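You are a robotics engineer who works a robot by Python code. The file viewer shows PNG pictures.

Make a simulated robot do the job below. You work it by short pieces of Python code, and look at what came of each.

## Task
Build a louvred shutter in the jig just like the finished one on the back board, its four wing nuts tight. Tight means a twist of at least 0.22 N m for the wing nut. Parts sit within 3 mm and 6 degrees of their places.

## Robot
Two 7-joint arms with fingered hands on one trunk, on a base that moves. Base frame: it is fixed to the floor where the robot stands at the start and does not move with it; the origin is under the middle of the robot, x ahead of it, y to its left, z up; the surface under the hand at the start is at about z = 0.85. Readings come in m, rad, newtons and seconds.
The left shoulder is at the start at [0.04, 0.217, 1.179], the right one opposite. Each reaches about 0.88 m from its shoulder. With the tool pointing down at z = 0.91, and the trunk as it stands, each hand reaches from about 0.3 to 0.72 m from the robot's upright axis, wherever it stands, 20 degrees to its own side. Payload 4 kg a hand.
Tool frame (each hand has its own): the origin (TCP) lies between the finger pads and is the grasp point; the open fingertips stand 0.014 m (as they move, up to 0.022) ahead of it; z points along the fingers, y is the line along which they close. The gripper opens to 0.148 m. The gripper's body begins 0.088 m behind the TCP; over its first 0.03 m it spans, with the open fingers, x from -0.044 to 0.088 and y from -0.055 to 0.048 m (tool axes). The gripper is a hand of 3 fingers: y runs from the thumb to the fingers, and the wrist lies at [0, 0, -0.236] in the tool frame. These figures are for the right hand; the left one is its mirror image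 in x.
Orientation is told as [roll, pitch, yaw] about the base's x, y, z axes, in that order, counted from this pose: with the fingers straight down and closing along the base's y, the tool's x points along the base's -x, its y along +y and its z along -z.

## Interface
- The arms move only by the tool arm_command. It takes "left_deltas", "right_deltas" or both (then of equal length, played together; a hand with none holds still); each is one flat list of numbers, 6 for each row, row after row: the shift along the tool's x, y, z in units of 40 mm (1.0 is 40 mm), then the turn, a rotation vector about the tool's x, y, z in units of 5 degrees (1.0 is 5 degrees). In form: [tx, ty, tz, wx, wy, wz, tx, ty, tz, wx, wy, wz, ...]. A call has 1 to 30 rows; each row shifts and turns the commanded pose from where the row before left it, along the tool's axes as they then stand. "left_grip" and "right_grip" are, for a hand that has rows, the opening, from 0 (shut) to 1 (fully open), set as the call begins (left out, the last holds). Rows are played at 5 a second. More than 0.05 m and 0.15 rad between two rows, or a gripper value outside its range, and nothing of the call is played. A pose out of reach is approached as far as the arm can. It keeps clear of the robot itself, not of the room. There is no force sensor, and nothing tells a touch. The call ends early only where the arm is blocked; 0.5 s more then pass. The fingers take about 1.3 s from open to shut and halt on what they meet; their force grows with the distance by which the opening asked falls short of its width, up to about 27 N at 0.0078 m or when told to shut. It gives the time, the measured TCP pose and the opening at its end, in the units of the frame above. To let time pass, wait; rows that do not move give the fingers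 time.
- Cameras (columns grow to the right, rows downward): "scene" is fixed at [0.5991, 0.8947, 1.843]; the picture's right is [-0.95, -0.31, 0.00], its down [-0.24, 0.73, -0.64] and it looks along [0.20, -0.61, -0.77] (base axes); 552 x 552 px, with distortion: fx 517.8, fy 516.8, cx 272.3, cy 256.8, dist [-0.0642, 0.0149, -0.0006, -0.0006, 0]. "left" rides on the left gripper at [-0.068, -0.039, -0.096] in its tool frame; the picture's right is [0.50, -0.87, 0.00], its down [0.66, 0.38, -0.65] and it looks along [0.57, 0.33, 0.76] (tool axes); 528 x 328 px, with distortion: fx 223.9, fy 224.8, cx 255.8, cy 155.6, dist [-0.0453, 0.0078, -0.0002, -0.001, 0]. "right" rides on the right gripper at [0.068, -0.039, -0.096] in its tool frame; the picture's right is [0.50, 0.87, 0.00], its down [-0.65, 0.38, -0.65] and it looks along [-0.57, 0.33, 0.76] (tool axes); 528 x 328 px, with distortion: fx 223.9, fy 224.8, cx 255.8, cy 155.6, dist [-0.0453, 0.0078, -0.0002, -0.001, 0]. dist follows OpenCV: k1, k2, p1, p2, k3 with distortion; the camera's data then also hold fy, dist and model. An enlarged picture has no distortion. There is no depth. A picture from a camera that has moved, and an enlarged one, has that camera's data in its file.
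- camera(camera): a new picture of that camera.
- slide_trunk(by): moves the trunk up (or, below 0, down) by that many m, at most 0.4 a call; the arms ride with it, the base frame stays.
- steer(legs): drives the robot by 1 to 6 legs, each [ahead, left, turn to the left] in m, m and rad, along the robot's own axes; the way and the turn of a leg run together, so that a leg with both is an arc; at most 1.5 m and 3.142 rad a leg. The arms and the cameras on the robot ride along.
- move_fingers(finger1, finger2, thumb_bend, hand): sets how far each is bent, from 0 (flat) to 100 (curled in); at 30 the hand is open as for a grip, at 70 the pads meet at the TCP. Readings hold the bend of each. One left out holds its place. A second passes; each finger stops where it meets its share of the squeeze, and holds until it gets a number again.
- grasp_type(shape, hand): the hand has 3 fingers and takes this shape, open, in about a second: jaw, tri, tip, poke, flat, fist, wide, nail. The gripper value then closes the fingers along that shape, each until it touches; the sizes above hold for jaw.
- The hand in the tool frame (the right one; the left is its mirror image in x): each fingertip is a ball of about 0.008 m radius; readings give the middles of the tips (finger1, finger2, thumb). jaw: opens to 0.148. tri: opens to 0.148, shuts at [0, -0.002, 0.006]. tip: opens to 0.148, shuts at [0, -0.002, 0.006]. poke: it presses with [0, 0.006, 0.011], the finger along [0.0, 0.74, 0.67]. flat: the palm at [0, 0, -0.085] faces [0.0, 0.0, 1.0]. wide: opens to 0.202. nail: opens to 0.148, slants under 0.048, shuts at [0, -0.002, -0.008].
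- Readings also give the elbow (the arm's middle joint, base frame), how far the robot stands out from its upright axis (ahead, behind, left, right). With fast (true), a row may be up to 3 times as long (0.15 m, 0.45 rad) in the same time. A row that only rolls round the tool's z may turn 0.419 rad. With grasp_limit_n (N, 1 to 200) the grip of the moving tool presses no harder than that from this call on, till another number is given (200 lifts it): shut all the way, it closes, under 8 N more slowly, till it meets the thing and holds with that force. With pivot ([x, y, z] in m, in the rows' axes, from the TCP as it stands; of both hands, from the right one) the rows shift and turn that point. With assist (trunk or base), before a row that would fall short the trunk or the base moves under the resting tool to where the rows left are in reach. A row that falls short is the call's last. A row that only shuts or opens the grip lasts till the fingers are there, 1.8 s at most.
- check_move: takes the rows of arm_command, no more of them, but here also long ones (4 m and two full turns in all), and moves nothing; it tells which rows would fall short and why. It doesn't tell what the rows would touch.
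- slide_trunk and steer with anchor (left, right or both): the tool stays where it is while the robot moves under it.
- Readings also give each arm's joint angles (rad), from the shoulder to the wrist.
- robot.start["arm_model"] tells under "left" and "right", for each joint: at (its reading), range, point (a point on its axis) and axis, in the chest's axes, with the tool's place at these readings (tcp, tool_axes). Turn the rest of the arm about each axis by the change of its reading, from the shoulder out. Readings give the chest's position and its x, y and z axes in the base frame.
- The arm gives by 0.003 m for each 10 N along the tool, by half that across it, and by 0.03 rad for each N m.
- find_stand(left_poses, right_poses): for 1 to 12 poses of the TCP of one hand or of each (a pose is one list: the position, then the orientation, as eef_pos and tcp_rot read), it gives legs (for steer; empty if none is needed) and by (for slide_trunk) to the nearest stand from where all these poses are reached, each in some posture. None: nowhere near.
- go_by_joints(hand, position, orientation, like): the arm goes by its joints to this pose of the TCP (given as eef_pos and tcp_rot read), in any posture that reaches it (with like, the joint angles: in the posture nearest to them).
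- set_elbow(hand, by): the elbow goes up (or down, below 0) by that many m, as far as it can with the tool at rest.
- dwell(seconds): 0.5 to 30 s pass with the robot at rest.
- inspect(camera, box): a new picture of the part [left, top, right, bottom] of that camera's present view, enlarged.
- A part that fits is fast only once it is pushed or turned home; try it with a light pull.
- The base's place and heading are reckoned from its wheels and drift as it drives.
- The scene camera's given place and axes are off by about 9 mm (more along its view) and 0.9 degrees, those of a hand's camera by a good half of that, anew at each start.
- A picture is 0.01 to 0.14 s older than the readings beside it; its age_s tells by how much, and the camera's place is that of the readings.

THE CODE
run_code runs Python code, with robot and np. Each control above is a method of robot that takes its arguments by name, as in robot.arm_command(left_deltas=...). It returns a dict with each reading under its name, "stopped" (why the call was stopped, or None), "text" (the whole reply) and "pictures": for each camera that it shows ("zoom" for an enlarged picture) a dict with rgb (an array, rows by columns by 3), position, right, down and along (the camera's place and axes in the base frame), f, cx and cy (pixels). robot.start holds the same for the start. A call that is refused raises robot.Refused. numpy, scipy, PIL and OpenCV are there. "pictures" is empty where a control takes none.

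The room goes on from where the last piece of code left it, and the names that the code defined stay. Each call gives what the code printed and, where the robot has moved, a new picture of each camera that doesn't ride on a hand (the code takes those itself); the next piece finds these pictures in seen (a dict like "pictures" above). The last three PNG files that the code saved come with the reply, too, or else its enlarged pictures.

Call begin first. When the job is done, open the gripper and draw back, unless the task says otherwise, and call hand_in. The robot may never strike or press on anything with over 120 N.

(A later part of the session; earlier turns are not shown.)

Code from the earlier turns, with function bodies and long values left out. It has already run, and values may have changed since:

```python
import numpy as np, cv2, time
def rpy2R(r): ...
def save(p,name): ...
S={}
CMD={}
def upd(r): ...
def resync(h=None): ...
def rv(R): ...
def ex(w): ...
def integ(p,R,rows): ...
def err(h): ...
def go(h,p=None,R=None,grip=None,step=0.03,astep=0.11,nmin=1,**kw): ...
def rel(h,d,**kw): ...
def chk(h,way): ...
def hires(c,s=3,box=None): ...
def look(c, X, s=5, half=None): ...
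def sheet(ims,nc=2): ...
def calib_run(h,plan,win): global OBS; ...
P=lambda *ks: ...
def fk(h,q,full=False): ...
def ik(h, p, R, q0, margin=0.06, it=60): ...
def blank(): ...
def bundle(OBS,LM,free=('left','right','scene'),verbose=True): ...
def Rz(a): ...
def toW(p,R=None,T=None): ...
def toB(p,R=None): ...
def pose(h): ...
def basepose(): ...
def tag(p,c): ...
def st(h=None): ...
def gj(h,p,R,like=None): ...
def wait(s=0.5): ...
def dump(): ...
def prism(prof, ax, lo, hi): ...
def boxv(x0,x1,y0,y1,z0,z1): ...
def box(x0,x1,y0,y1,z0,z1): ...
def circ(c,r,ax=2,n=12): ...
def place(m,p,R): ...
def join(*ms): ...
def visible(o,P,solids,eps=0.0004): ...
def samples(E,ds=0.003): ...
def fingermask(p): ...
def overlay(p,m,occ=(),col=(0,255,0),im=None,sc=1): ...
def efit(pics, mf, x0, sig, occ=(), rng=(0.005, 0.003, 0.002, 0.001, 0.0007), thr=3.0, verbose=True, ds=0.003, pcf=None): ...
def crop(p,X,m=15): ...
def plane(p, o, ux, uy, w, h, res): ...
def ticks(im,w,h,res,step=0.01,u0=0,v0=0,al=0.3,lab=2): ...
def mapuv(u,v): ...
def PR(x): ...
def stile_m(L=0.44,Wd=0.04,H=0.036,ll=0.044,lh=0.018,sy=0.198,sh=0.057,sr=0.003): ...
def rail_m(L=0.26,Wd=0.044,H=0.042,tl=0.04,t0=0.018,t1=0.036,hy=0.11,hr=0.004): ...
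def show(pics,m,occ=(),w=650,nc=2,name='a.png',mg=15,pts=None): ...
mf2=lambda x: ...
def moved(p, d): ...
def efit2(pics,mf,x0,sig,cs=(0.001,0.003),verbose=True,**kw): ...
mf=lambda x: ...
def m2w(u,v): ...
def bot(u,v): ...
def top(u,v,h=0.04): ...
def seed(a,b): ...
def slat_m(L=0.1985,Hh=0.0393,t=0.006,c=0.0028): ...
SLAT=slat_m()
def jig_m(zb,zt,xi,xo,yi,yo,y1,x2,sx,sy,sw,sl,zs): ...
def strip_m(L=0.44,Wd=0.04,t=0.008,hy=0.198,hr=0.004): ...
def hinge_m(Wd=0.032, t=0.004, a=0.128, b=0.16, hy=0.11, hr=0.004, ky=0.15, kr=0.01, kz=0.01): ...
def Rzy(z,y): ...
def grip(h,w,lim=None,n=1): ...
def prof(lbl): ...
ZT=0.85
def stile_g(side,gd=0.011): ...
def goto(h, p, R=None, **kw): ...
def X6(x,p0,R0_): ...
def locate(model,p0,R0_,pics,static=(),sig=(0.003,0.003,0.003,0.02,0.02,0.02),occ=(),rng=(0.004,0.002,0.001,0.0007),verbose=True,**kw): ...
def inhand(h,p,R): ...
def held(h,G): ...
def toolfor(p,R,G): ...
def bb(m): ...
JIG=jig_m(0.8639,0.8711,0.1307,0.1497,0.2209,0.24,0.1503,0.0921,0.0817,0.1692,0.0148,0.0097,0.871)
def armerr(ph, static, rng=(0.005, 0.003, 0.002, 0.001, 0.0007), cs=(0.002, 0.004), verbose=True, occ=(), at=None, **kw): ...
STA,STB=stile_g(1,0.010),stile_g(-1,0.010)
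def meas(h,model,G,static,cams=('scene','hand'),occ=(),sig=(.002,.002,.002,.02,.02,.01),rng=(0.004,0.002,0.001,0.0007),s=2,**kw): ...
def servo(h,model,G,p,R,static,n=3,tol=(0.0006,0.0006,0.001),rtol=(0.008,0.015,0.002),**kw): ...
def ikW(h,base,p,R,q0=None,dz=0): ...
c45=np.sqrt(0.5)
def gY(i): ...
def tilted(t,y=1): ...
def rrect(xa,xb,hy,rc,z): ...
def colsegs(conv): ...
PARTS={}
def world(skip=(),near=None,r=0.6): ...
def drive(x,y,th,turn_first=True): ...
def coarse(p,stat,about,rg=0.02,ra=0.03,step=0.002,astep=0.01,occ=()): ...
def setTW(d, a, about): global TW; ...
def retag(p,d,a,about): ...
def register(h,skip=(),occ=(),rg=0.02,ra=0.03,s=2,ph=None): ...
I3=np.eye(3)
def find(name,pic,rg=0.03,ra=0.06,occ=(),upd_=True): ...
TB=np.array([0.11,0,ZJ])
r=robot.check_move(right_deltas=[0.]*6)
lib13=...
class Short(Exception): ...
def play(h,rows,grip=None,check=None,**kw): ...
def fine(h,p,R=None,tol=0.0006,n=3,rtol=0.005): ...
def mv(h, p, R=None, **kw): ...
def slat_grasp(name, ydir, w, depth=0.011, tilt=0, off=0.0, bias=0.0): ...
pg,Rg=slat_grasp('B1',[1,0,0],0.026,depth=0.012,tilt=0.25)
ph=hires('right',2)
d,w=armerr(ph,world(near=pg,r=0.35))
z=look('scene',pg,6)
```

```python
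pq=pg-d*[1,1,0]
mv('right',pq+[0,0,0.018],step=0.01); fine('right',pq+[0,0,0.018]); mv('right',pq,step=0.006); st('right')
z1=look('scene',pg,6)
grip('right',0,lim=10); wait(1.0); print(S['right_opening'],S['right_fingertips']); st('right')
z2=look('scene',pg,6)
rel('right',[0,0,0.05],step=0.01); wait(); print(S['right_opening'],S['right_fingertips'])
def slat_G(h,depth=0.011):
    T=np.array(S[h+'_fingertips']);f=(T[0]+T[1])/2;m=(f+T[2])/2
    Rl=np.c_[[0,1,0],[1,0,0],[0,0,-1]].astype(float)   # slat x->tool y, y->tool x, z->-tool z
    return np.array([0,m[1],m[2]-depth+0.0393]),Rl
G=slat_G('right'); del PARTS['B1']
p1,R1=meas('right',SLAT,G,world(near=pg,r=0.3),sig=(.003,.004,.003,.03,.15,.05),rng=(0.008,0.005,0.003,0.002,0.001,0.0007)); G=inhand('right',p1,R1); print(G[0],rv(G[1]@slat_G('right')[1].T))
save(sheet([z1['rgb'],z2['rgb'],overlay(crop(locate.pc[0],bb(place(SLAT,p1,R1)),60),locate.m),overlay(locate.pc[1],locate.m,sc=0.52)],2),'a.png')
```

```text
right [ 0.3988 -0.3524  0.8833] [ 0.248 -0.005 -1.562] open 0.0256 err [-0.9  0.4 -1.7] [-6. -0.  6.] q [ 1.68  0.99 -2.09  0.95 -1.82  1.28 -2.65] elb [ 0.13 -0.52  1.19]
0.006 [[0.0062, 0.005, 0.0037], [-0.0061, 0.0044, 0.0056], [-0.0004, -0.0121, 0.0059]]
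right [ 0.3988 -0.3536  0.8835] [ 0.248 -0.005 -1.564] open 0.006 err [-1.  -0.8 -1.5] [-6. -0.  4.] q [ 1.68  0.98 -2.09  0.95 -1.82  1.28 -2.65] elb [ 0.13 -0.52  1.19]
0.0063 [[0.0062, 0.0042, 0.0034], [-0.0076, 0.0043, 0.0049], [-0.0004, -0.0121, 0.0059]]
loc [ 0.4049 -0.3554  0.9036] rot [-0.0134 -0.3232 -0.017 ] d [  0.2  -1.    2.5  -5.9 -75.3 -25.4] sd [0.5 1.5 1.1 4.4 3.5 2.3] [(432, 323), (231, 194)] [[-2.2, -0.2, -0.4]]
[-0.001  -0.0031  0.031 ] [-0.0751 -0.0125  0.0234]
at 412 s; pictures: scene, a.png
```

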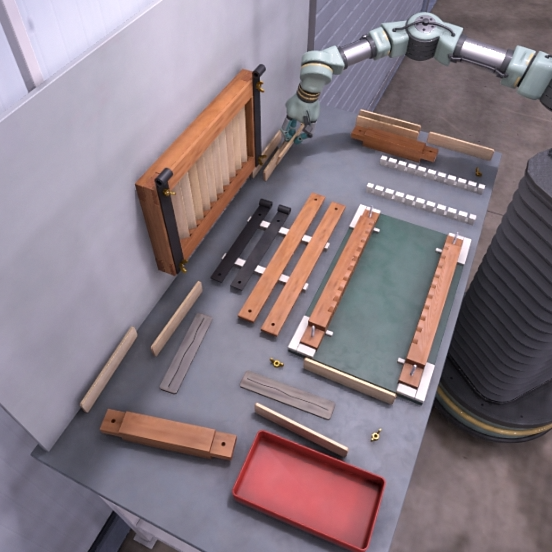

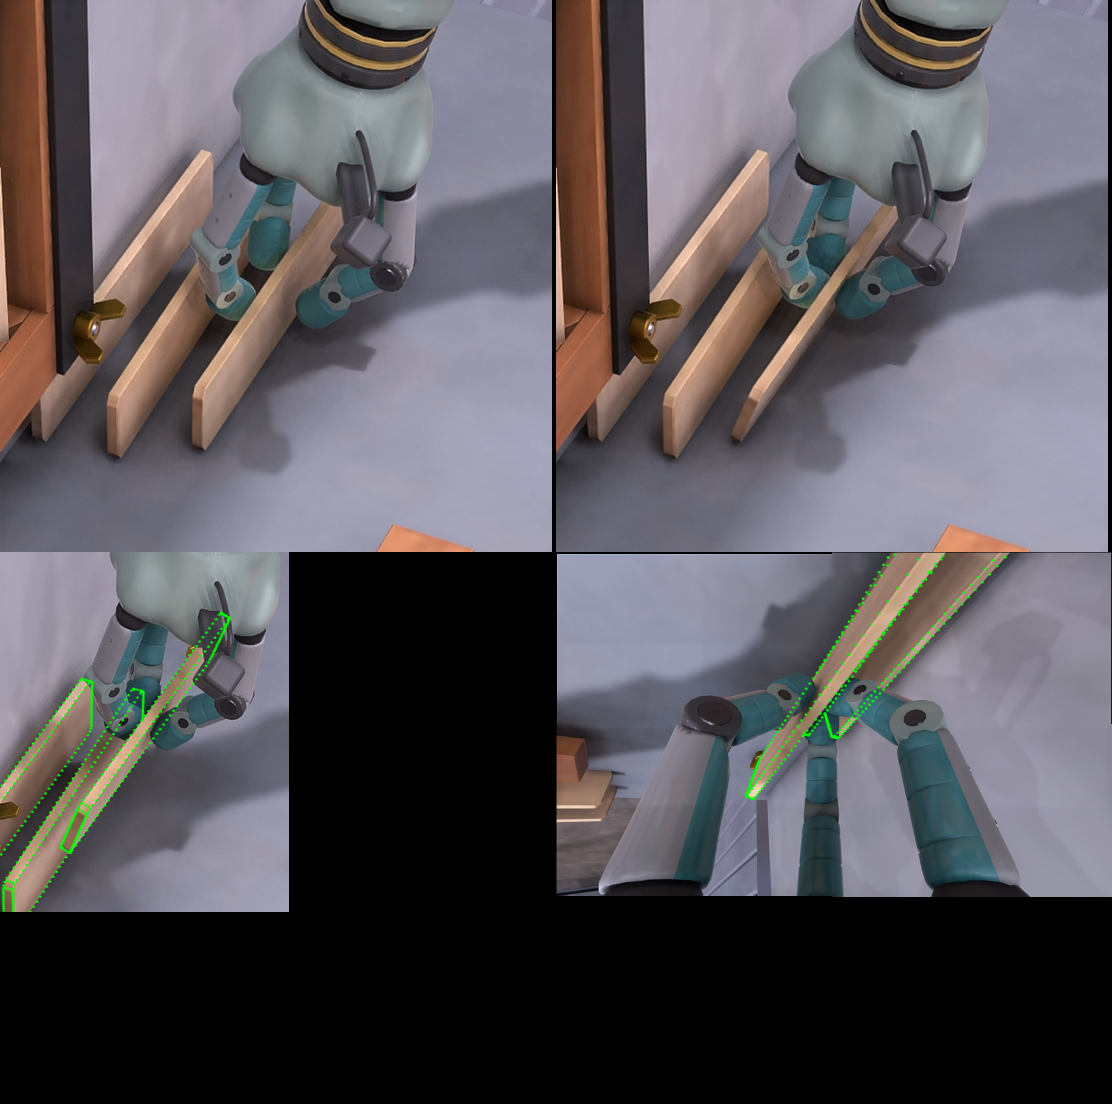

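```python
U=np.array([0,-c45,c45]); NN=np.array([0,c45,c45])
RSL=np.c_[[0,-c45,-c45],[1,0,0],U]
def seat(i,s=0):
    a,b=PARTS['stA'][1],PARTS['stB'][1]
    R=Rz(np.arctan2(b[1]-a[1],0.2))@RSL
    return np.array([(a[0]+b[0])/2,(a[1]+b[1])/2+gY(i)-0.0021,0.8622+0.0051])+U*s,R
def slat_err(p,R,i):
    p0,R0_=seat(i);e=[(p+R[:,1]*sg*0.095-(p0+R0_[:,1]*sg*0.095)) for sg in(-1,1)]
    return 'X %.1f  n %.1f %.1f  s %.1f %.1f roll %.0f'%((p-p0)[0]*1e3,e[0]@NN*1e3,e[1]@NN*1e3,e[0]@U*1e3,e[1]@U*1e3,rv(R@R0_.T)[0]*1e3)
go('right',[0.3,-0.33,1.0],[0,0,4.3]); go('right',[0.12,-0.15,1.02],[0,0,np.pi]); st('right')
pt,Rt=toolfor(*seat(0,0.11),G); print(chk('right',[(pt,Rt),toolfor(*seat(0,0.0),G)]))
print(ikW('right',basepose(),*toolfor(*seat(0,0.0),G),q0=S['right_joint angles']))
go('right',pt,Rt); st('right')
goto('right',*toolfor(*seat(0,0.06),G),step=0.015); wait(); st('right')
W_=world(near=[0,0,0.85],r=0.2)
p1,R1=meas('right',SLAT,G,W_,sig=(.002,.002,.002,.05,.02,.02)); G=inhand('right',p1,R1); print(slat_err(p1,R1,0),G[0])
show(locate.pc,locate.m,w=800,pts=bb(place(SLAT,p1,R1)),mg=110)
```

```text
right [ 0.1181 -0.1514  1.0166] [ 0.004  0.002 -3.136] open 0.0058 err [-1.9 -1.4 -3.4] [-4. -2.  6.] q [ 1.93  0.71 -1.91  1.54 -1.86  1.8  -0.49] elb [ 0.11 -0.43  1.27]
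every row is in reach
right fingertips at the last pose, as now bent (base frame): [[0.599, 0.276, 0.876], [0.586, 0.277, 0.875], [0.593, 0.288, 0.887]]
(array([ 1.296 ,  0.379 , -1.5726,  1.384 , -2.4295,  0.7429,  0.3588]), 5.419353645762321e-06, array([ 0.0598, -0.3151,  1.0861]))
right [-0.0037  0.0509  0.9587] [-0.861  0.031 -3.127] open 0.0058 err [-4.9 -3.6 -4.3] [ 1. -5.  4.] q [ 1.4   0.61 -1.53  1.82 -2.52  0.97  0.45] elb [ 0.1  -0.39  1.13]
right [0.0005 0.0897 0.9277] [-0.857  0.025 -3.128] open 0.0058 err [-3.8 -1.7 -1.9] [-3. -4.  6.] q [ 1.36  0.51 -1.56  1.63 -2.49  0.87  0.41] elb [ 0.09 -0.36  1.11]
loc [0.002  0.116  0.9092] rot [ 0.6101  0.6124 -1.4586] d [ 2.5  0.8 -0.5  2.6 -8.2 15.4] sd [0.2 0.1 0.2 4.5 1.9 1.4] [(864, 593), (478, 365)] [[0.5, 0.0, 0.3]]
X 1.7  n -1.7 1.8  s 59.9 58.5 roll -1 [ 0.0015 -0.0032  0.032 ]
at 423 s; pictures: scene, a.png
```

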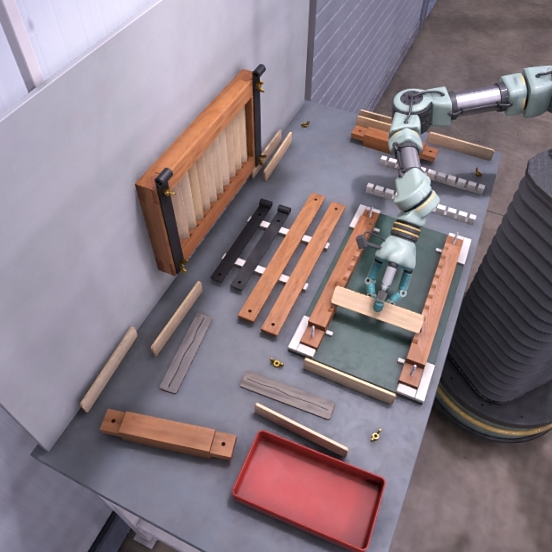

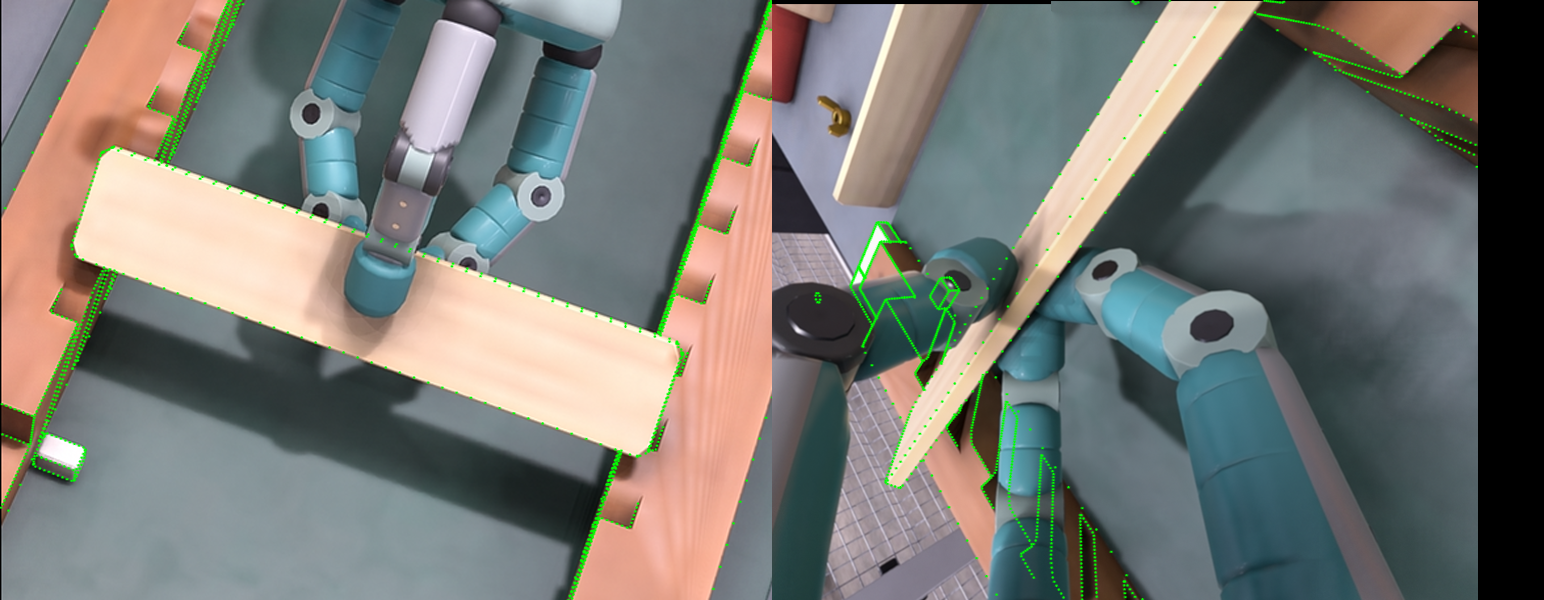

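```python
def slat_align(h,G,i,s,W_,n=3):
    for k in range(n):
        pt,Rt=toolfor(*seat(i,s),G); mv(h,pt,Rt,step=0.006); fine(h,pt,Rt,n=1,tol=0.0007); wait()
        p1,R1=meas(h,SLAT,G,W_,sig=(.002,.002,.002,.03,.02,.02),verbose=False); G=inhand(h,p1,R1); print(slat_err(p1,R1,i),efit.info)
        p0,R0_=seat(i);e=[(p1+R1[:,1]*sg*0.095-(p0+R0_[:,1]*sg*0.095)) for sg in(-1,1)]
        if abs((p1-p0)[0])<0.001 and max(abs(x@NN) for x in e)<0.0011 and abs(rv(R1@R0_.T)[0])<0.03: return G,True
    return G,False
def slat_push(h,G,i,ss):
    e0=err(h)[0]
    for s in ss:
        p1,R1=held(h,G);p0,_=seat(i,s);d=p0-p1
        d=U*(d@U)+0.5*(d-U*(d@U))
        rel(h,d,step=0.003,check=False);e=err(h)[0]-e0
        print(' s',s,slat_err(*held(h,G),i),'defl along %.1f'%(e@U))
        if e@U>3.5: return False
    return True
G,ok=slat_align('right',G,0,0.05,W_)
if ok:
    ok=slat_push('right',G,0,[0.043,0.036,0.028])
    wait(); p1,R1=meas('right',SLAT,G,W_,sig=(.002,.002,.002,.05,.02,.02),verbose=False); print(slat_err(p1,R1,0))
show(locate.pc,locate.m,w=800,pts=bb(place(SLAT,p1,R1)),mg=110)
```

```text
X 0.2  n -0.4 -1.2  s 50.5 50.2 roll 1 [(848, 587), (449, 346)]
X 0.1  n -0.9 -0.5  s 51.4 52.1 roll 4 [(846, 589), (449, 347)]
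 s 0.043 X -0.6  n 1.0 1.4  s 42.9 43.6 roll 4 defl along 0.2
 s 0.036 X -0.9  n 0.5 0.9  s 34.9 35.6 roll 4 defl along -0.5
 s 0.028 X 0.1  n 0.3 0.6  s 27.6 28.5 roll 9 defl along -0.5
X -0.3  n 0.0 0.2  s 27.8 28.0 roll 31
at 431 s; pictures: scene, a.png
```

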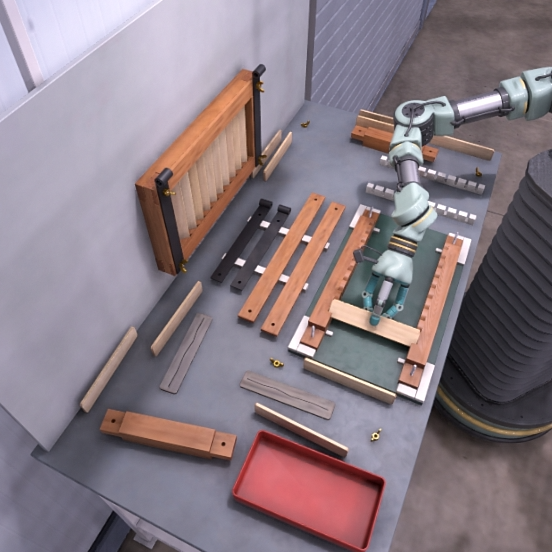

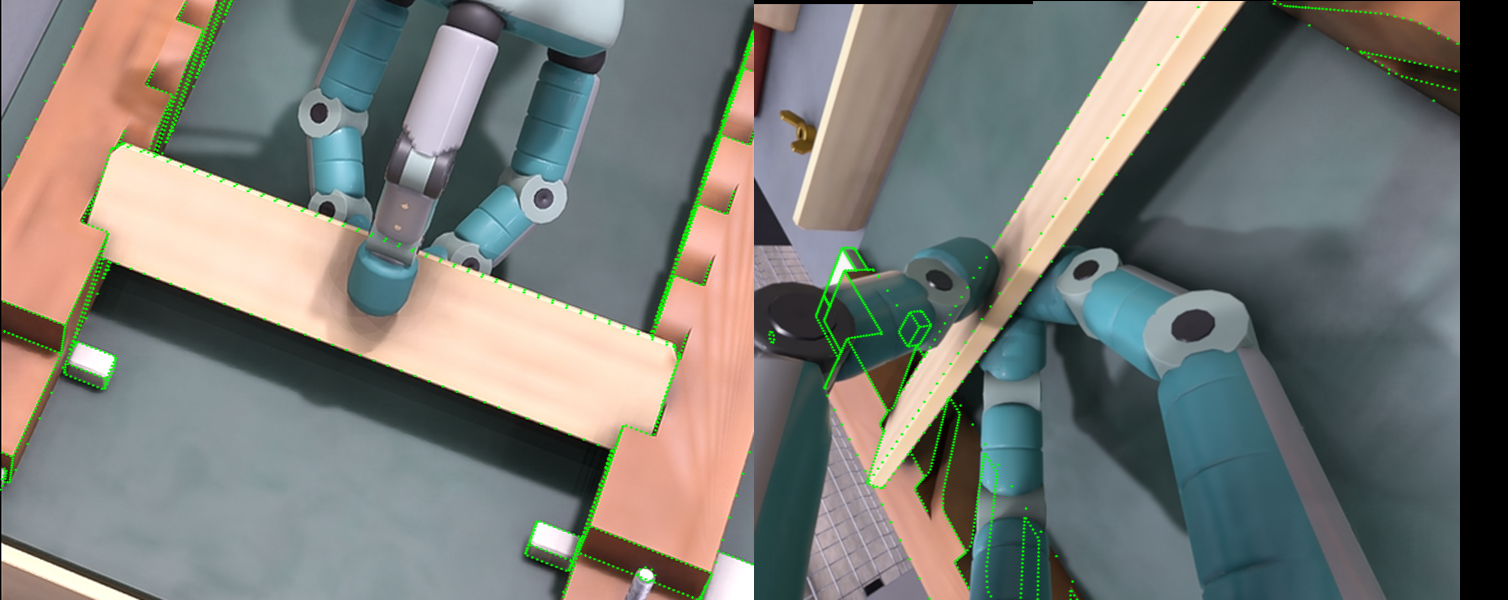

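```python
G=inhand('right',p1,R1)
ok=slat_push('right',G,0,[0.02,0.012,0.005]); st('right')
grip('right',0.02); wait(); rel('right',U*0.06,step=0.015); wait()
p0,R0_=seat(0)
z=look('scene',bb(place(SLAT,p0,R0_)),6,20); ph=hires('right',2)
p1,R1=locate(SLAT,p0+U*0.002,R0_,[z,ph],W_,sig=(.002,.002,.002,.03,.02,.01),rng=(0.005,0.003,0.002,0.001,0.0007)); print(slat_err(p1,R1,0))
show(locate.pc,locate.m,w=800,pts=bb(place(SLAT,p1,R1)),mg=70)
```

```text
s 0.02 X -2.2  n 0.7 1.0  s 20.7 20.8 roll 28 defl along 0.8
 s 0.012 X -2.2  n -0.5 -0.3  s 12.8 12.9 roll 28 defl along 1.6
 s 0.005 X -0.0  n -0.6 -0.2  s 4.1 3.8 roll 31 defl along 0.5
right [0.0004 0.129  0.8873] [-0.865  0.018  3.139] open 0.0058 err [-3.1 -1.5 -3. ] [ 3. -6.  5.] q [ 1.28  0.39 -1.54  1.42 -2.48  0.78  0.38] elb [ 0.06 -0.32  1.08]
loc [0.0003 0.1577 0.8676] rot [ 0.6176  0.621  -1.476 ] d [-0.   1.3 -1.1  7.4  0.2  0.5] sd [2.  0.1 0.2 4.4 2.3 1.5] [(821, 654), (491, 366)] [[1.3, 0.5, 0.8]]
X -0.0  n 0.1 0.2  s 0.4 0.3 roll 7
at 438 s; pictures: scene, a.png
```

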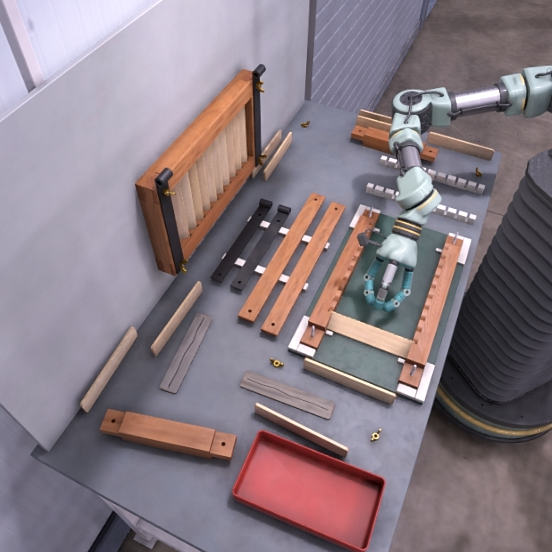

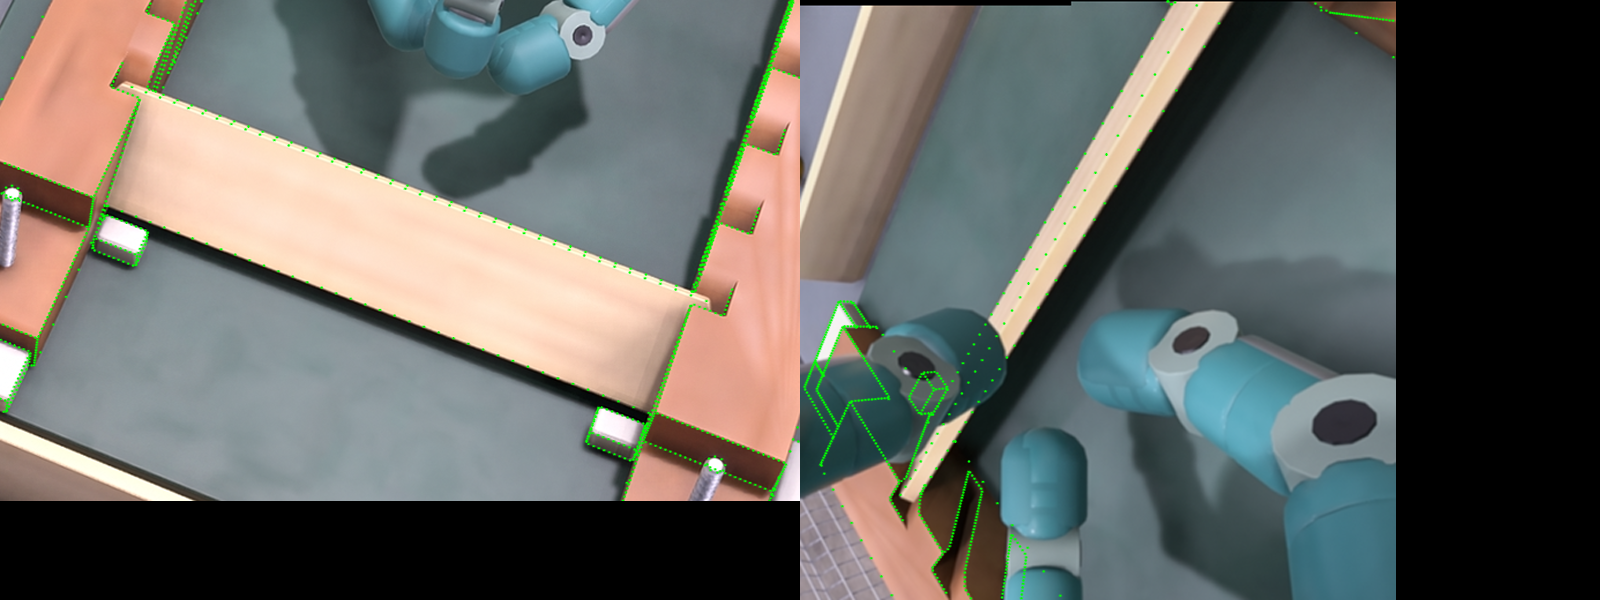

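```python
PARTS['s0']=(SLAT,p1,R1)
def pick_slat(h,name,ydir,tilt,w=0.026,depth=0.012,off=0.0,lift=0.05,bias=0.0):
    pg,Rg=slat_grasp(name,ydir,w,depth,tilt,off,bias)
    goto(h,pg+[0,0,0.035],Rg,grip=w/0.148); wait(); st(h)
    ph=hires(h,2); d,_=armerr(ph,world(near=pg,r=0.35))
    assert np.abs(d).max()<0.005 and efit.info[0][1]>100,'arm error check'
    pq=pg-d*[1,1,0]
    mv(h,pq+[0,0,0.018],step=0.01); fine(h,pq+[0,0,0.018],n=2); mv(h,pq,step=0.006)
    pick_slat.z1=look('scene',pg,6)
    grip(h,0,lim=10); wait(1.0); print('gripped',S[h+'_opening'],S[h+'_fingertips'])
    pick_slat.z2=look('scene',pg,6)
    rel(h,[0,0,lift],step=0.01); wait()
    assert S[h+'_opening']>0.003,'no slat'
    G=slat_G(h,depth-0.001); G[0][0]=-off; del PARTS[name]
    p1,R1=meas(h,SLAT,G,world(near=pg,r=0.3),sig=(.003,.004,.003,.1,.1,.05),rng=(0.008,0.005,0.003,0.002,0.001,0.0007)); G=inhand(h,p1,R1); print('G',G[0],rv(G[1]@slat_G(h)[1].T))
    save(sheet([pick_slat.z2['rgb'][::1,::1],overlay(locate.pc[1],locate.m,sc=0.52)],2),'a.png')
    return G
def insert_slat(h,G,i):
    W_=world(near=[0,0,0.85],r=0.2)
    go(h,*toolfor(*seat(i,0.11),G))
    goto(h,*toolfor(*seat(i,0.06),G),step=0.015); wait(); st(h)
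    p1,R1=meas(h,SLAT,G,W_,sig=(.003,.003,.003,.05,.02,.03),rng=(0.006,0.004,0.002,0.001,0.0007),verbose=False); G=inhand(h,p1,R1); print(slat_err(p1,R1,i),efit.info)
    G,ok=slat_align(h,G,i,0.051,W_,4)
    if ok: ok=slat_push(h,G,i,[0.043,0.036,0.028])
    if ok:
        wait(); p1,R1=meas(h,SLAT,G,W_,sig=(.002,.002,.002,.05,.02,.02),verbose=False); G=inhand(h,p1,R1); print(slat_err(p1,R1,i))
        p0,R0_=seat(i); ok=max(abs((p1+R1[:,1]*sg*0.095-p0)@U-0.028) for sg in(-1,1))<0.004
    if ok: ok=slat_push(h,G,i,[0.02,0.011])
    if not ok:
        print('NOT OK'); show(locate.pc,locate.m,w=800,pts=bb(place(SLAT,*held(h,G))),mg=110,name='b.png'); insert_slat.G=G; return False
    grip(h,0.02); wait(); rel(h,U*0.06,step=0.015); wait()
    p0,R0_=seat(i)
    z=look('scene',bb(place(SLAT,p0,R0_)),6,20); ph=hires(h,2)
    p1,R1=locate(SLAT,p0+U*0.001,R0_,[z,ph],W_,sig=(.002,.002,.002,.03,.02,.01),rng=(0.004,0.002,0.001,0.0007),verbose=False); print('final',slat_err(p1,R1,i),efit.info)
    PARTS['s%d'%i]=(SLAT,p1,R1)
    show(locate.pc[:1],locate.m,w=600,nc=1,pts=bb(place(SLAT,p1,R1)),mg=70,name='b.png')
    return True
go('right',[0.05,-0.05,1.03],[0,0,np.pi]); go('right',[0.28,-0.33,1.0],[0.2,0,4.3])
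G=pick_slat('right','B2',[1,0,0],0.38)
```

```text
right [ 0.4358 -0.3312  0.9189] [ 0.38   0.005 -1.539] open 0.0257 err [-2.  -1.5  0. ] [ 5. -4.  9.] q [ 1.71  0.93 -2.08  0.86 -1.86  1.24 -2.66] elb [ 0.12 -0.5   1.2 ]
armerr mm [-1.2 -0.3  0.1] mrad [-1.   2.1  1.9] sd [0.4 1.  0.4 2.6 2.3 2.1] [(190, 184)]
gripped 0.0074 [[0.0063, 0.0045, 0.0045], [-0.0062, 0.0056, 0.0037], [-0.0006, -0.0124, 0.0058]]
loc [ 0.4453 -0.3324  0.9036] rot [-0.0017 -0.349   0.0245] d [  0.7  -1.7   0.8 -11.8  30.8  -8.4] sd [ 0.7  1.8  1.2 12.3  8.5  7.4] [(279, 103), (136, 46)] [[0.8, -0.0, 0.6]]
G [-0.0018 -0.0031  0.0329] [ 0.0311 -0.0132  0.0039]
at 456 s; pictures: scene, a.png
```

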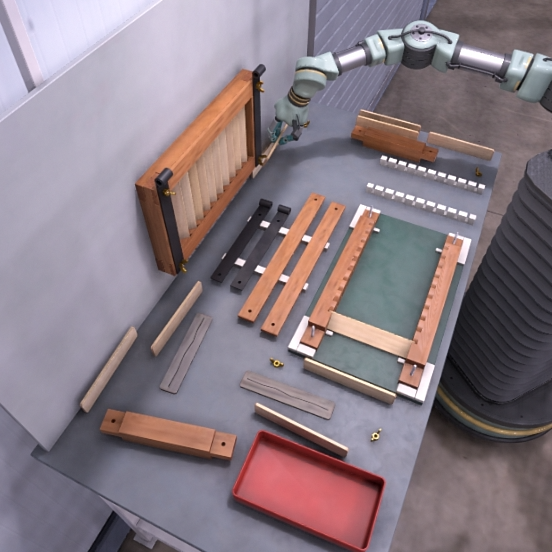

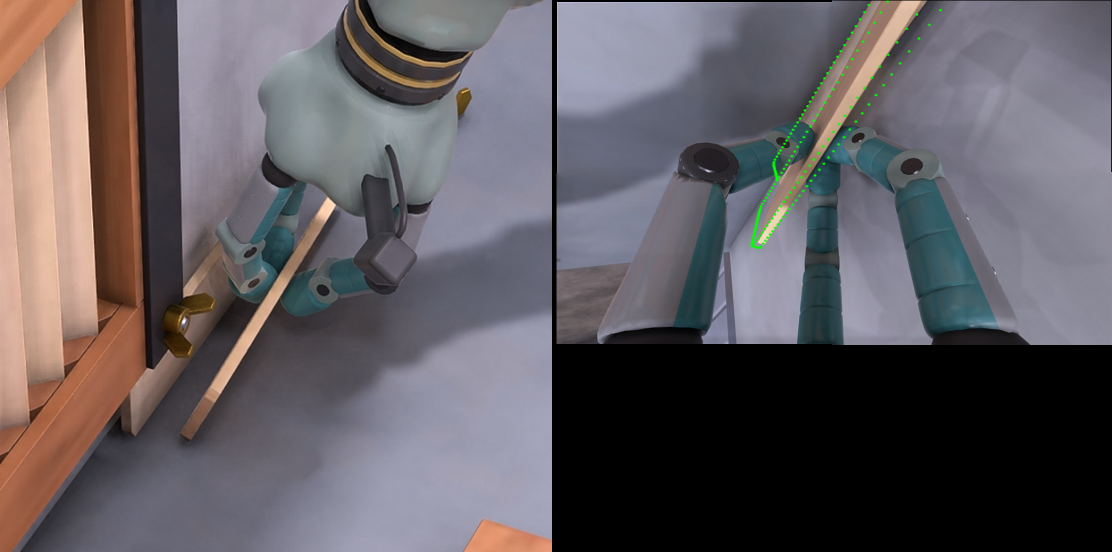

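```python
def slat_find(h,G,static=(),use_scene=True):
    p0,R0_=held(h,G);c=p0+R0_[:,2]*0.028;pics=([look('scene',bb(place(SLAT,p0,R0_)),5,18)] if use_scene else [])+[hires(h,2)];best=None
    for rl in(0,-0.2,0.2):
        for yw,pt_ in((0,0),(0.06,0),(-0.06,0),(0,0.1),(0,-0.1)):
            R=ex(R0_[:,1]*rl+R0_[:,2]*yw+R0_[:,0]*pt_)@R0_;p=c-R[:,2]*0.028
            x=efit(pics,lambda x:place(SLAT,*X6(x,p,R)),np.zeros(6),[.003,.003,.003,.1,.1,.1],rng=(0.006,0.003,0.0015,0.001),verbose=False,ds=0.004)
            sc=sum(i[1] for i in efit.info)/max(1,sum(i[0] for i in efit.info))
            if best is None or sc>best[0]: best=(sc,X6(x,p,R))
        if best[0]>0.7: break
    p1,R1=locate(SLAT,*best[1],pics,static,sig=(.002,.002,.002,.03,.03,.03),rng=(0.002,0.001,0.0007),verbose=False)
    G=inhand(h,p1,R1);print('slat_find',round(best[0],2),efit.info,G[0],rv(G[1]@slat_G(h)[1].T))
    return G
rel('right',[-0.06,-0.01,0.01],step=0.015)
go('right',[0.3,-0.33,1.0],[0,0,4.3]); go('right',[0.1,-0.1,1.02],[0,0,np.pi])
G=slat_G('right',0.008); go('right',*toolfor(*seat(1,0.11),G)); wait()
G=slat_find('right',G,world(near=[0,0,0.85],r=0.2))
show(locate.pc,locate.m,w=600,pts=bb(place(SLAT,*held('right',G))),mg=70)
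```

```text
slat_find 0.79 [(1047, 693), (769, 560)] [ 0.0016 -0.0027  0.0338] [-0.0544 -0.0318 -0.026 ]
at 466 s; pictures: scene, a.png
```

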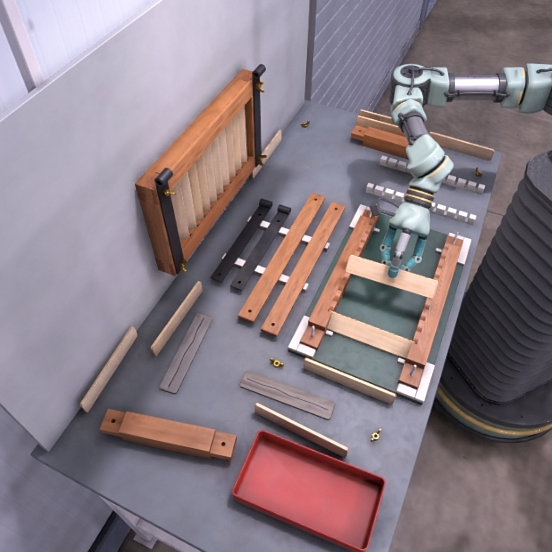

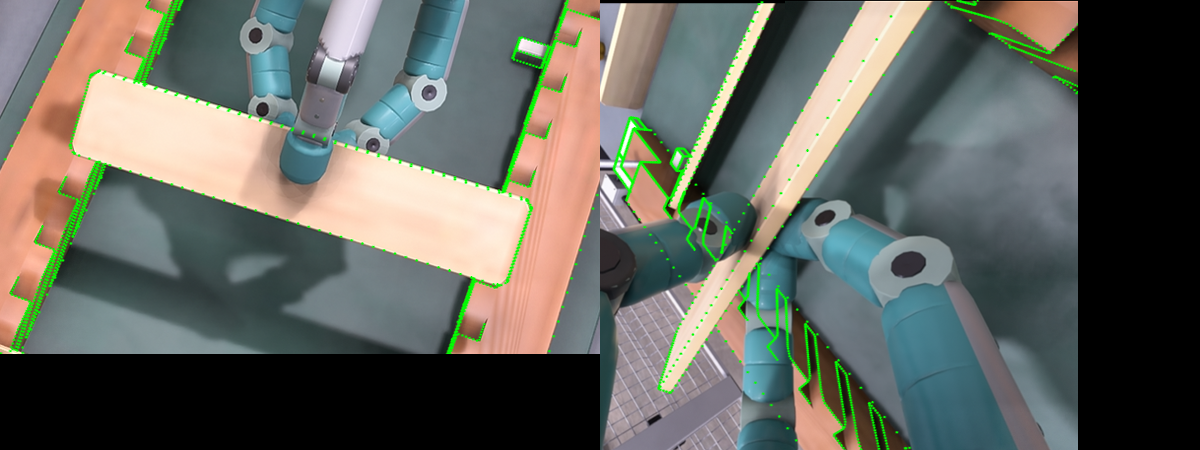

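```python
ok=insert_slat('right',G,1)
```

```text
right [-0.0037  0.0557  0.9304] [-0.844  0.002  3.102] open 0.0077 err [-3.4 -1.5 -3.4] [ 1. -4. -0.] q [ 1.37  0.59 -1.56  1.79 -2.58  0.96  0.53] elb [ 0.1  -0.38  1.11]
X 0.1  n 0.6 0.4  s 61.2 62.0 roll 4 [(932, 637), (606, 463)]
X -1.0  n 0.2 -0.0  s 50.3 51.0 roll 1 [(904, 615), (556, 439)]
 s 0.043 X 1.0  n 0.3 0.4  s 41.7 42.1 roll 1 defl along -1.1
 s 0.036 X 0.3  n 0.9 0.6  s 37.0 37.6 roll 1 defl along 0.2
 s 0.028 X 1.4  n -1.1 -1.3  s 27.6 28.2 roll 1 defl along 0.1
X -0.5  n -0.3 -0.2  s 27.4 28.6 roll 4
 s 0.02 X -2.7  n 0.8 0.9  s 20.7 21.8 roll 4 defl along 1.2
 s 0.011 X -0.5  n 0.1 0.1  s 9.8 11.0 roll 4 defl along 0.6
final X -0.0  n 1.0 0.8  s 0.8 0.7 roll 23 [(872, 664), (621, 477)]
at 481 s; pictures: scene, b.png
```

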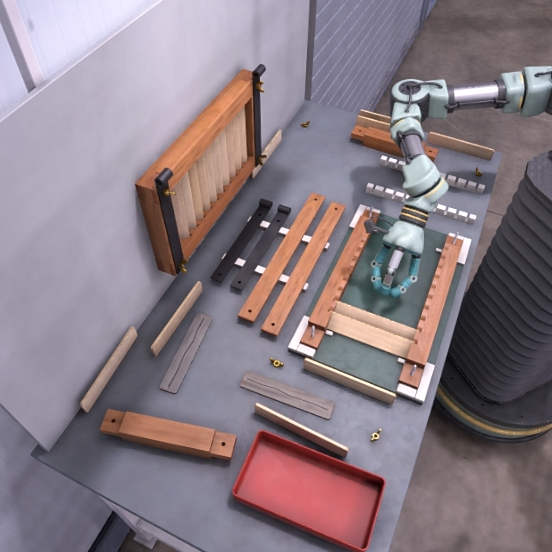

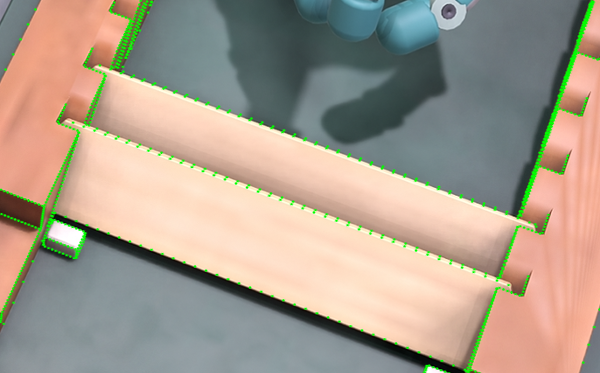

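```python
PARTS['board']=((np.array([[[0.4795,-0.63,0.85],[0.4795,-0.2,0.85]],[[0.4795,0.2,0.85],[0.4795,0.63,0.85]]]),[]),np.zeros(3),I3)
def world(skip=(),near=None,r=0.6):
    return [place(*v) for k,v in PARTS.items() if k not in skip and (near is None or k in('jig','board') or np.linalg.norm(v[1]-near)<r)]
def fcen(w): r=w/2+0.008; return np.array([0,r/2+0.002,0.004]),np.array([0,-(r+0.004),0.004])
def pose_F(F,th,w,yaw=0): R=Rz(yaw)@tilted(th); return np.array(F)-R@fcen(w)[0],R
def pose_T(T,th,w,yaw=0): R=Rz(yaw)@tilted(th); return np.array(T)-R@fcen(w)[1],R
go('right',[0.05,-0.08,1.03],[0,0,np.pi]); go('right',[0.28,-0.33,1.0],[0.3,0,4.3])
z=look('scene',bb(place(*PARTS['B3'])),6); find('B3',z,rg=0.004,ra=0.01)
wB=0.0175; YB=-0.329
p_,R_=pose_F([0.455,YB,ZT+0.075],0.85,wB); goto('right',p_,R_,grip=wB/0.148); wait(); st('right'); print(S['right_fingertips'])
ph=hires('right',3); d,w=armerr(ph,world(near=p_,r=0.35))
z=look('scene',[0.46,YB,0.89],6)
save(sheet([z,overlay(armerr.p,join(*world(near=p_,r=0.35)),sc=0.55)],2),'a.png')
```

```text
loc [ 0.4687 -0.3269  0.85  ] rot [0.     0.     3.1413] d [-0.2  0.1  0.   0.   0.   0.5] sd [0.1 0.4 0.  0.  0.  1.3] [(172, 125)] []
B3 score 10.29 0
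right [ 0.4445 -0.3284  0.9193] [ 0.852 -0.001 -1.567] open 0.0163 err [-1.4 -1.   0.1] [-3. -2.  9.] q [ 1.77  1.03 -2.26  1.35 -2.63  1.07 -1.76] elb [ 0.12 -0.54  1.19]
[[0.0143, 0.0083, 0.0059], [-0.0136, 0.0082, 0.0065], [0.0008, -0.0173, 0.0064]]
armerr mm [-0.8 -0.   0.1] mrad [ 0.5  1.4 -1.1] sd [0.8 1.1 0.5 2.2 3.7 2.9] [(96, 91)]
at 492 s; pictures: scene, a.png
```

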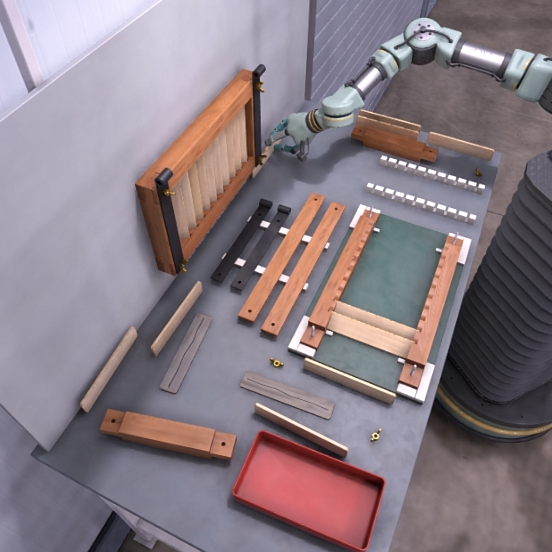

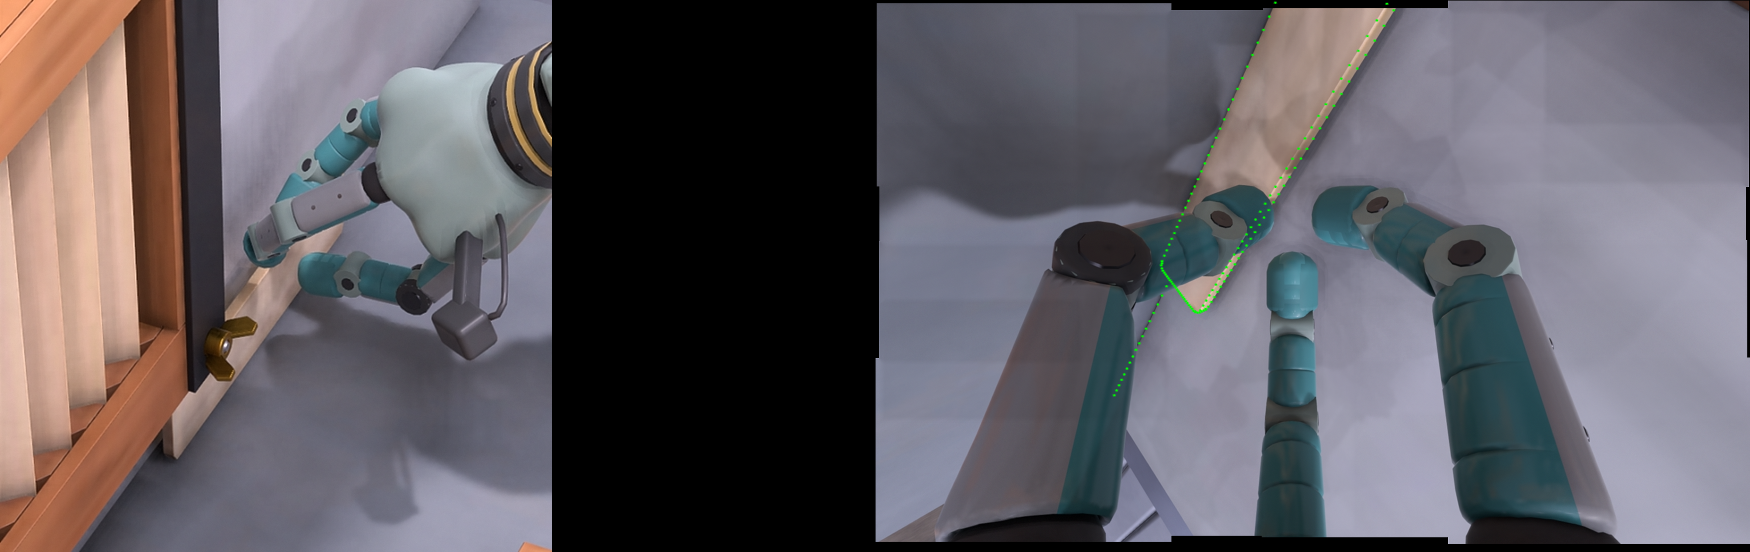

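```python
dd=d*[1,1,0]
def gF(F,th,w,**kw):
    p_,R_=pose_F(F,th,w); mv('right',p_-dd,R_,step=0.004,**kw); fine('right',p_-dd,R_,n=2)
def curF(h='right'):
    p,R=pose(h);f,t=fcen(S[h+'_opening']);return (p+R@f+dd-[0,0,ZT]).round(4),(p+R@t+dd-[0,0,ZT]).round(4)
def slat_state(name,pics,tilts=(0,0.3,0.6,0.9),side=-1):
    # slat pivoting about its front bottom edge
    m,p,R=PARTS[name];best=None;a=R[:,1]*np.sign(R[1,1]);n=np.cross(a,[0,0,1]);Rl=np.c_[n,a,[0,0,1]];piv=p-n*0.003
    def ps(x):
        Rr=Rz(x[2])@ex(-a*x[3])@Rl;return piv+[x[0],x[1],0]+Rr[:,0]*0.003,Rr
    for t in tilts:
        x=efit(pics,lambda x:place(SLAT,*ps(x)),[0,0,0,t],[.003,.002,.02,.2],rng=(0.006,0.003,0.0015,0.001),verbose=False)
        sc=sum(i[1] for i in efit.info)/max(1,sum(i[0] for i in efit.info))
        if best is None or sc>best[0]: best=(sc,x)
    print('slat state: score %.2f'%best[0],'dX,dY,yaw,lean',best[1].round(4));return ps(best[1]),best[1]
gF([0.464,YB,ZT+0.056],0.85,wB); gF([0.4680,YB,ZT+0.052],0.85,wB); print(curF(),err('right')[0].round(1))
ims=[look('scene',[0.46,YB,0.88],6)['rgb']]
for k in range(3):
    rel('right',[0,0,-0.002]); print(curF(),err('right')[0].round(1),S['right_fingertips'])
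ims.append(look('scene',[0.46,YB,0.88],6)['rgb'])
rel('right',[-0.007,0,0],step=0.0015); wait(); print(curF(),err('right')[0].round(1))
z=look('scene',[0.46,YB,0.88],6); ph=hires('right',2)
(p1,R1),x=slat_state('B3',[z,ph])
save(sheet(ims+[overlay(z,place(SLAT,p1,R1)),overlay(ph,place(SLAT,p1,R1),sc=0.52)],2),'a.png')
```

```text
(array([ 0.468 , -0.3295,  0.0525]), array([ 0.4477, -0.3293,  0.0293])) [-1.5 -0.6  2. ]
(array([ 0.4679, -0.3292,  0.0523]), array([ 0.4476, -0.329 ,  0.0292])) [-1.6 -0.3  3.8] [[0.0143, 0.0091, 0.006], [-0.0147, 0.009, 0.006], [0.0008, -0.0173, 0.0064]]
(array([ 0.4679, -0.328 ,  0.0511]), array([ 0.448 , -0.3277,  0.0282])) [-1.4  0.9  4.7] [[0.0143, 0.0091, 0.006], [-0.0135, 0.0092, 0.0065], [0.0008, -0.0173, 0.0064]]
(array([ 0.4681, -0.3281,  0.0512]), array([ 0.4481, -0.3278,  0.0279])) [-1.3  0.8  6.6] [[0.0143, 0.0091, 0.006], [-0.0135, 0.0092, 0.0065], [0.0008, -0.0173, 0.0064]]
(array([ 0.463 , -0.3274,  0.0524]), array([ 0.4429, -0.3271,  0.0288])) [0.6 1.5 7.7]
slat state: score 0.62 dX,dY,yaw,lean [0.0002 0.0007 0.0019 0.0631]
at 501 s; pictures: scene, a.png
```

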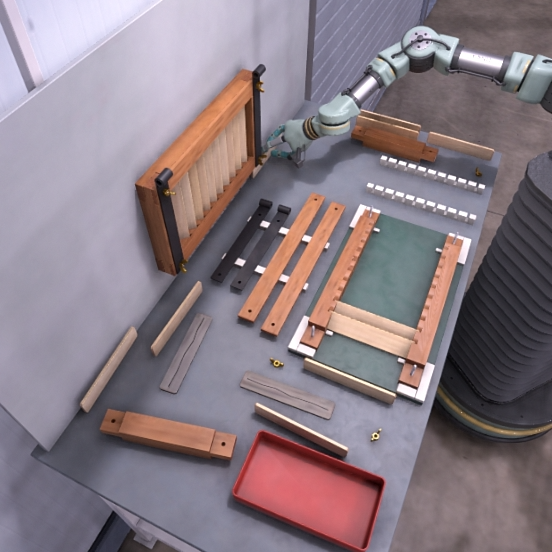

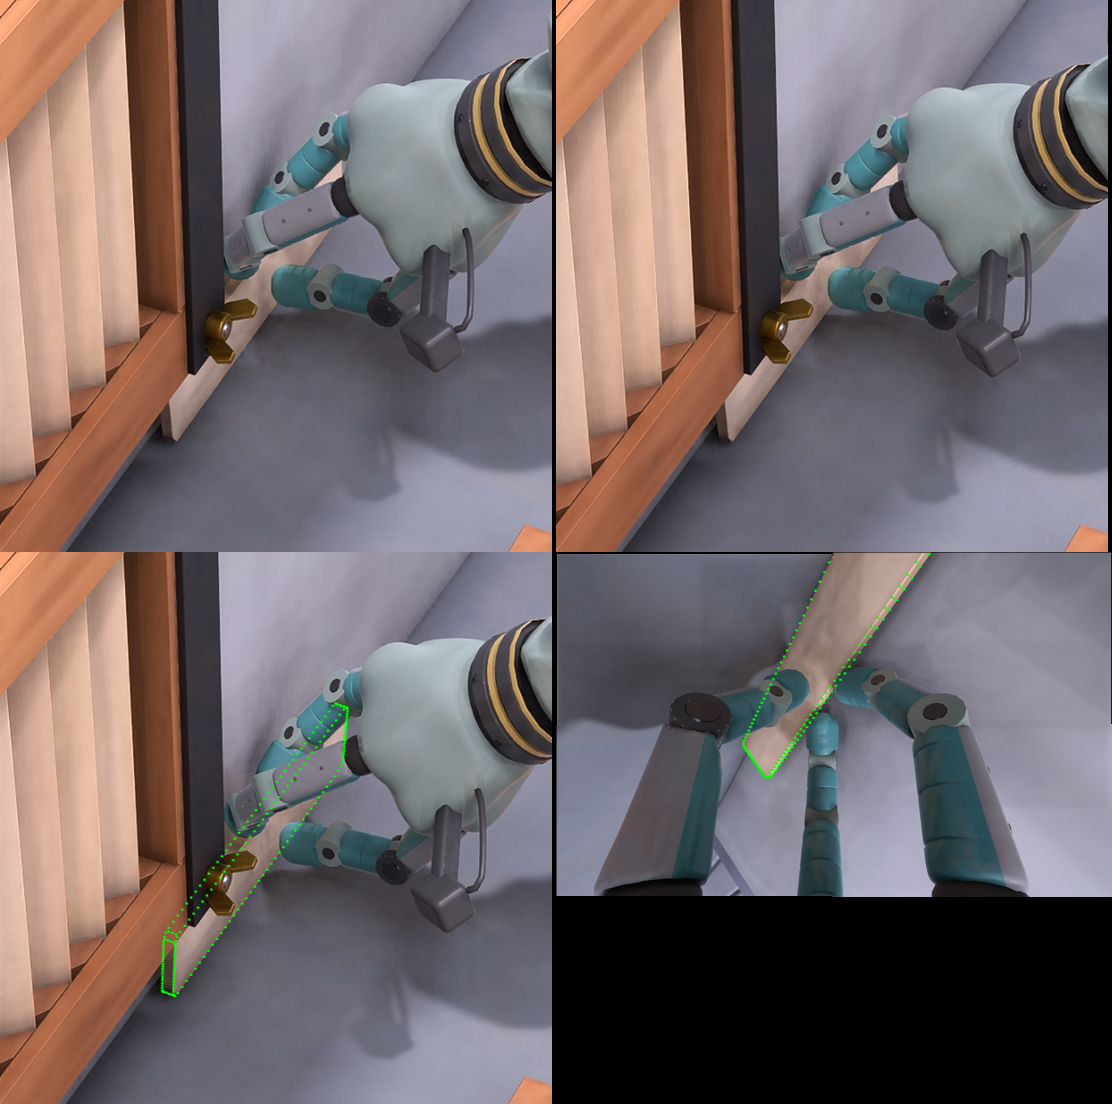

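```python
rel('right',[0,0,0.004],step=0.002); print(curF(),err('right')[0].round(1))
rel('right',[-0.005,0,0],step=0.0015); wait(); print(curF(),err('right')[0].round(1),S['right_fingertips'])
z=look('scene',[0.46,YB,0.88],6); ph=hires('right',2)
(p1,R1),x=slat_state('B3',[z,ph])
save(sheet([overlay(z,place(SLAT,p1,R1)),overlay(ph,place(SLAT,p1,R1),sc=0.7)],2),'a.png')
```

```text
(array([ 0.4624, -0.3279,  0.0531]), array([ 0.4429, -0.3277,  0.0304])) [0.1 1.  4.7]
(array([ 0.4568, -0.3275,  0.0518]), array([ 0.4372, -0.3274,  0.0292])) [-0.5  1.3  3.5] [[0.0133, 0.0084, 0.0069], [-0.0132, 0.0085, 0.0059], [0.0008, -0.0173, 0.0064]]
slat state: score 0.56 dX,dY,yaw,lean [ 0.      0.0002 -0.0021  0.2099]
at 504 s; pictures: scene, a.png
```

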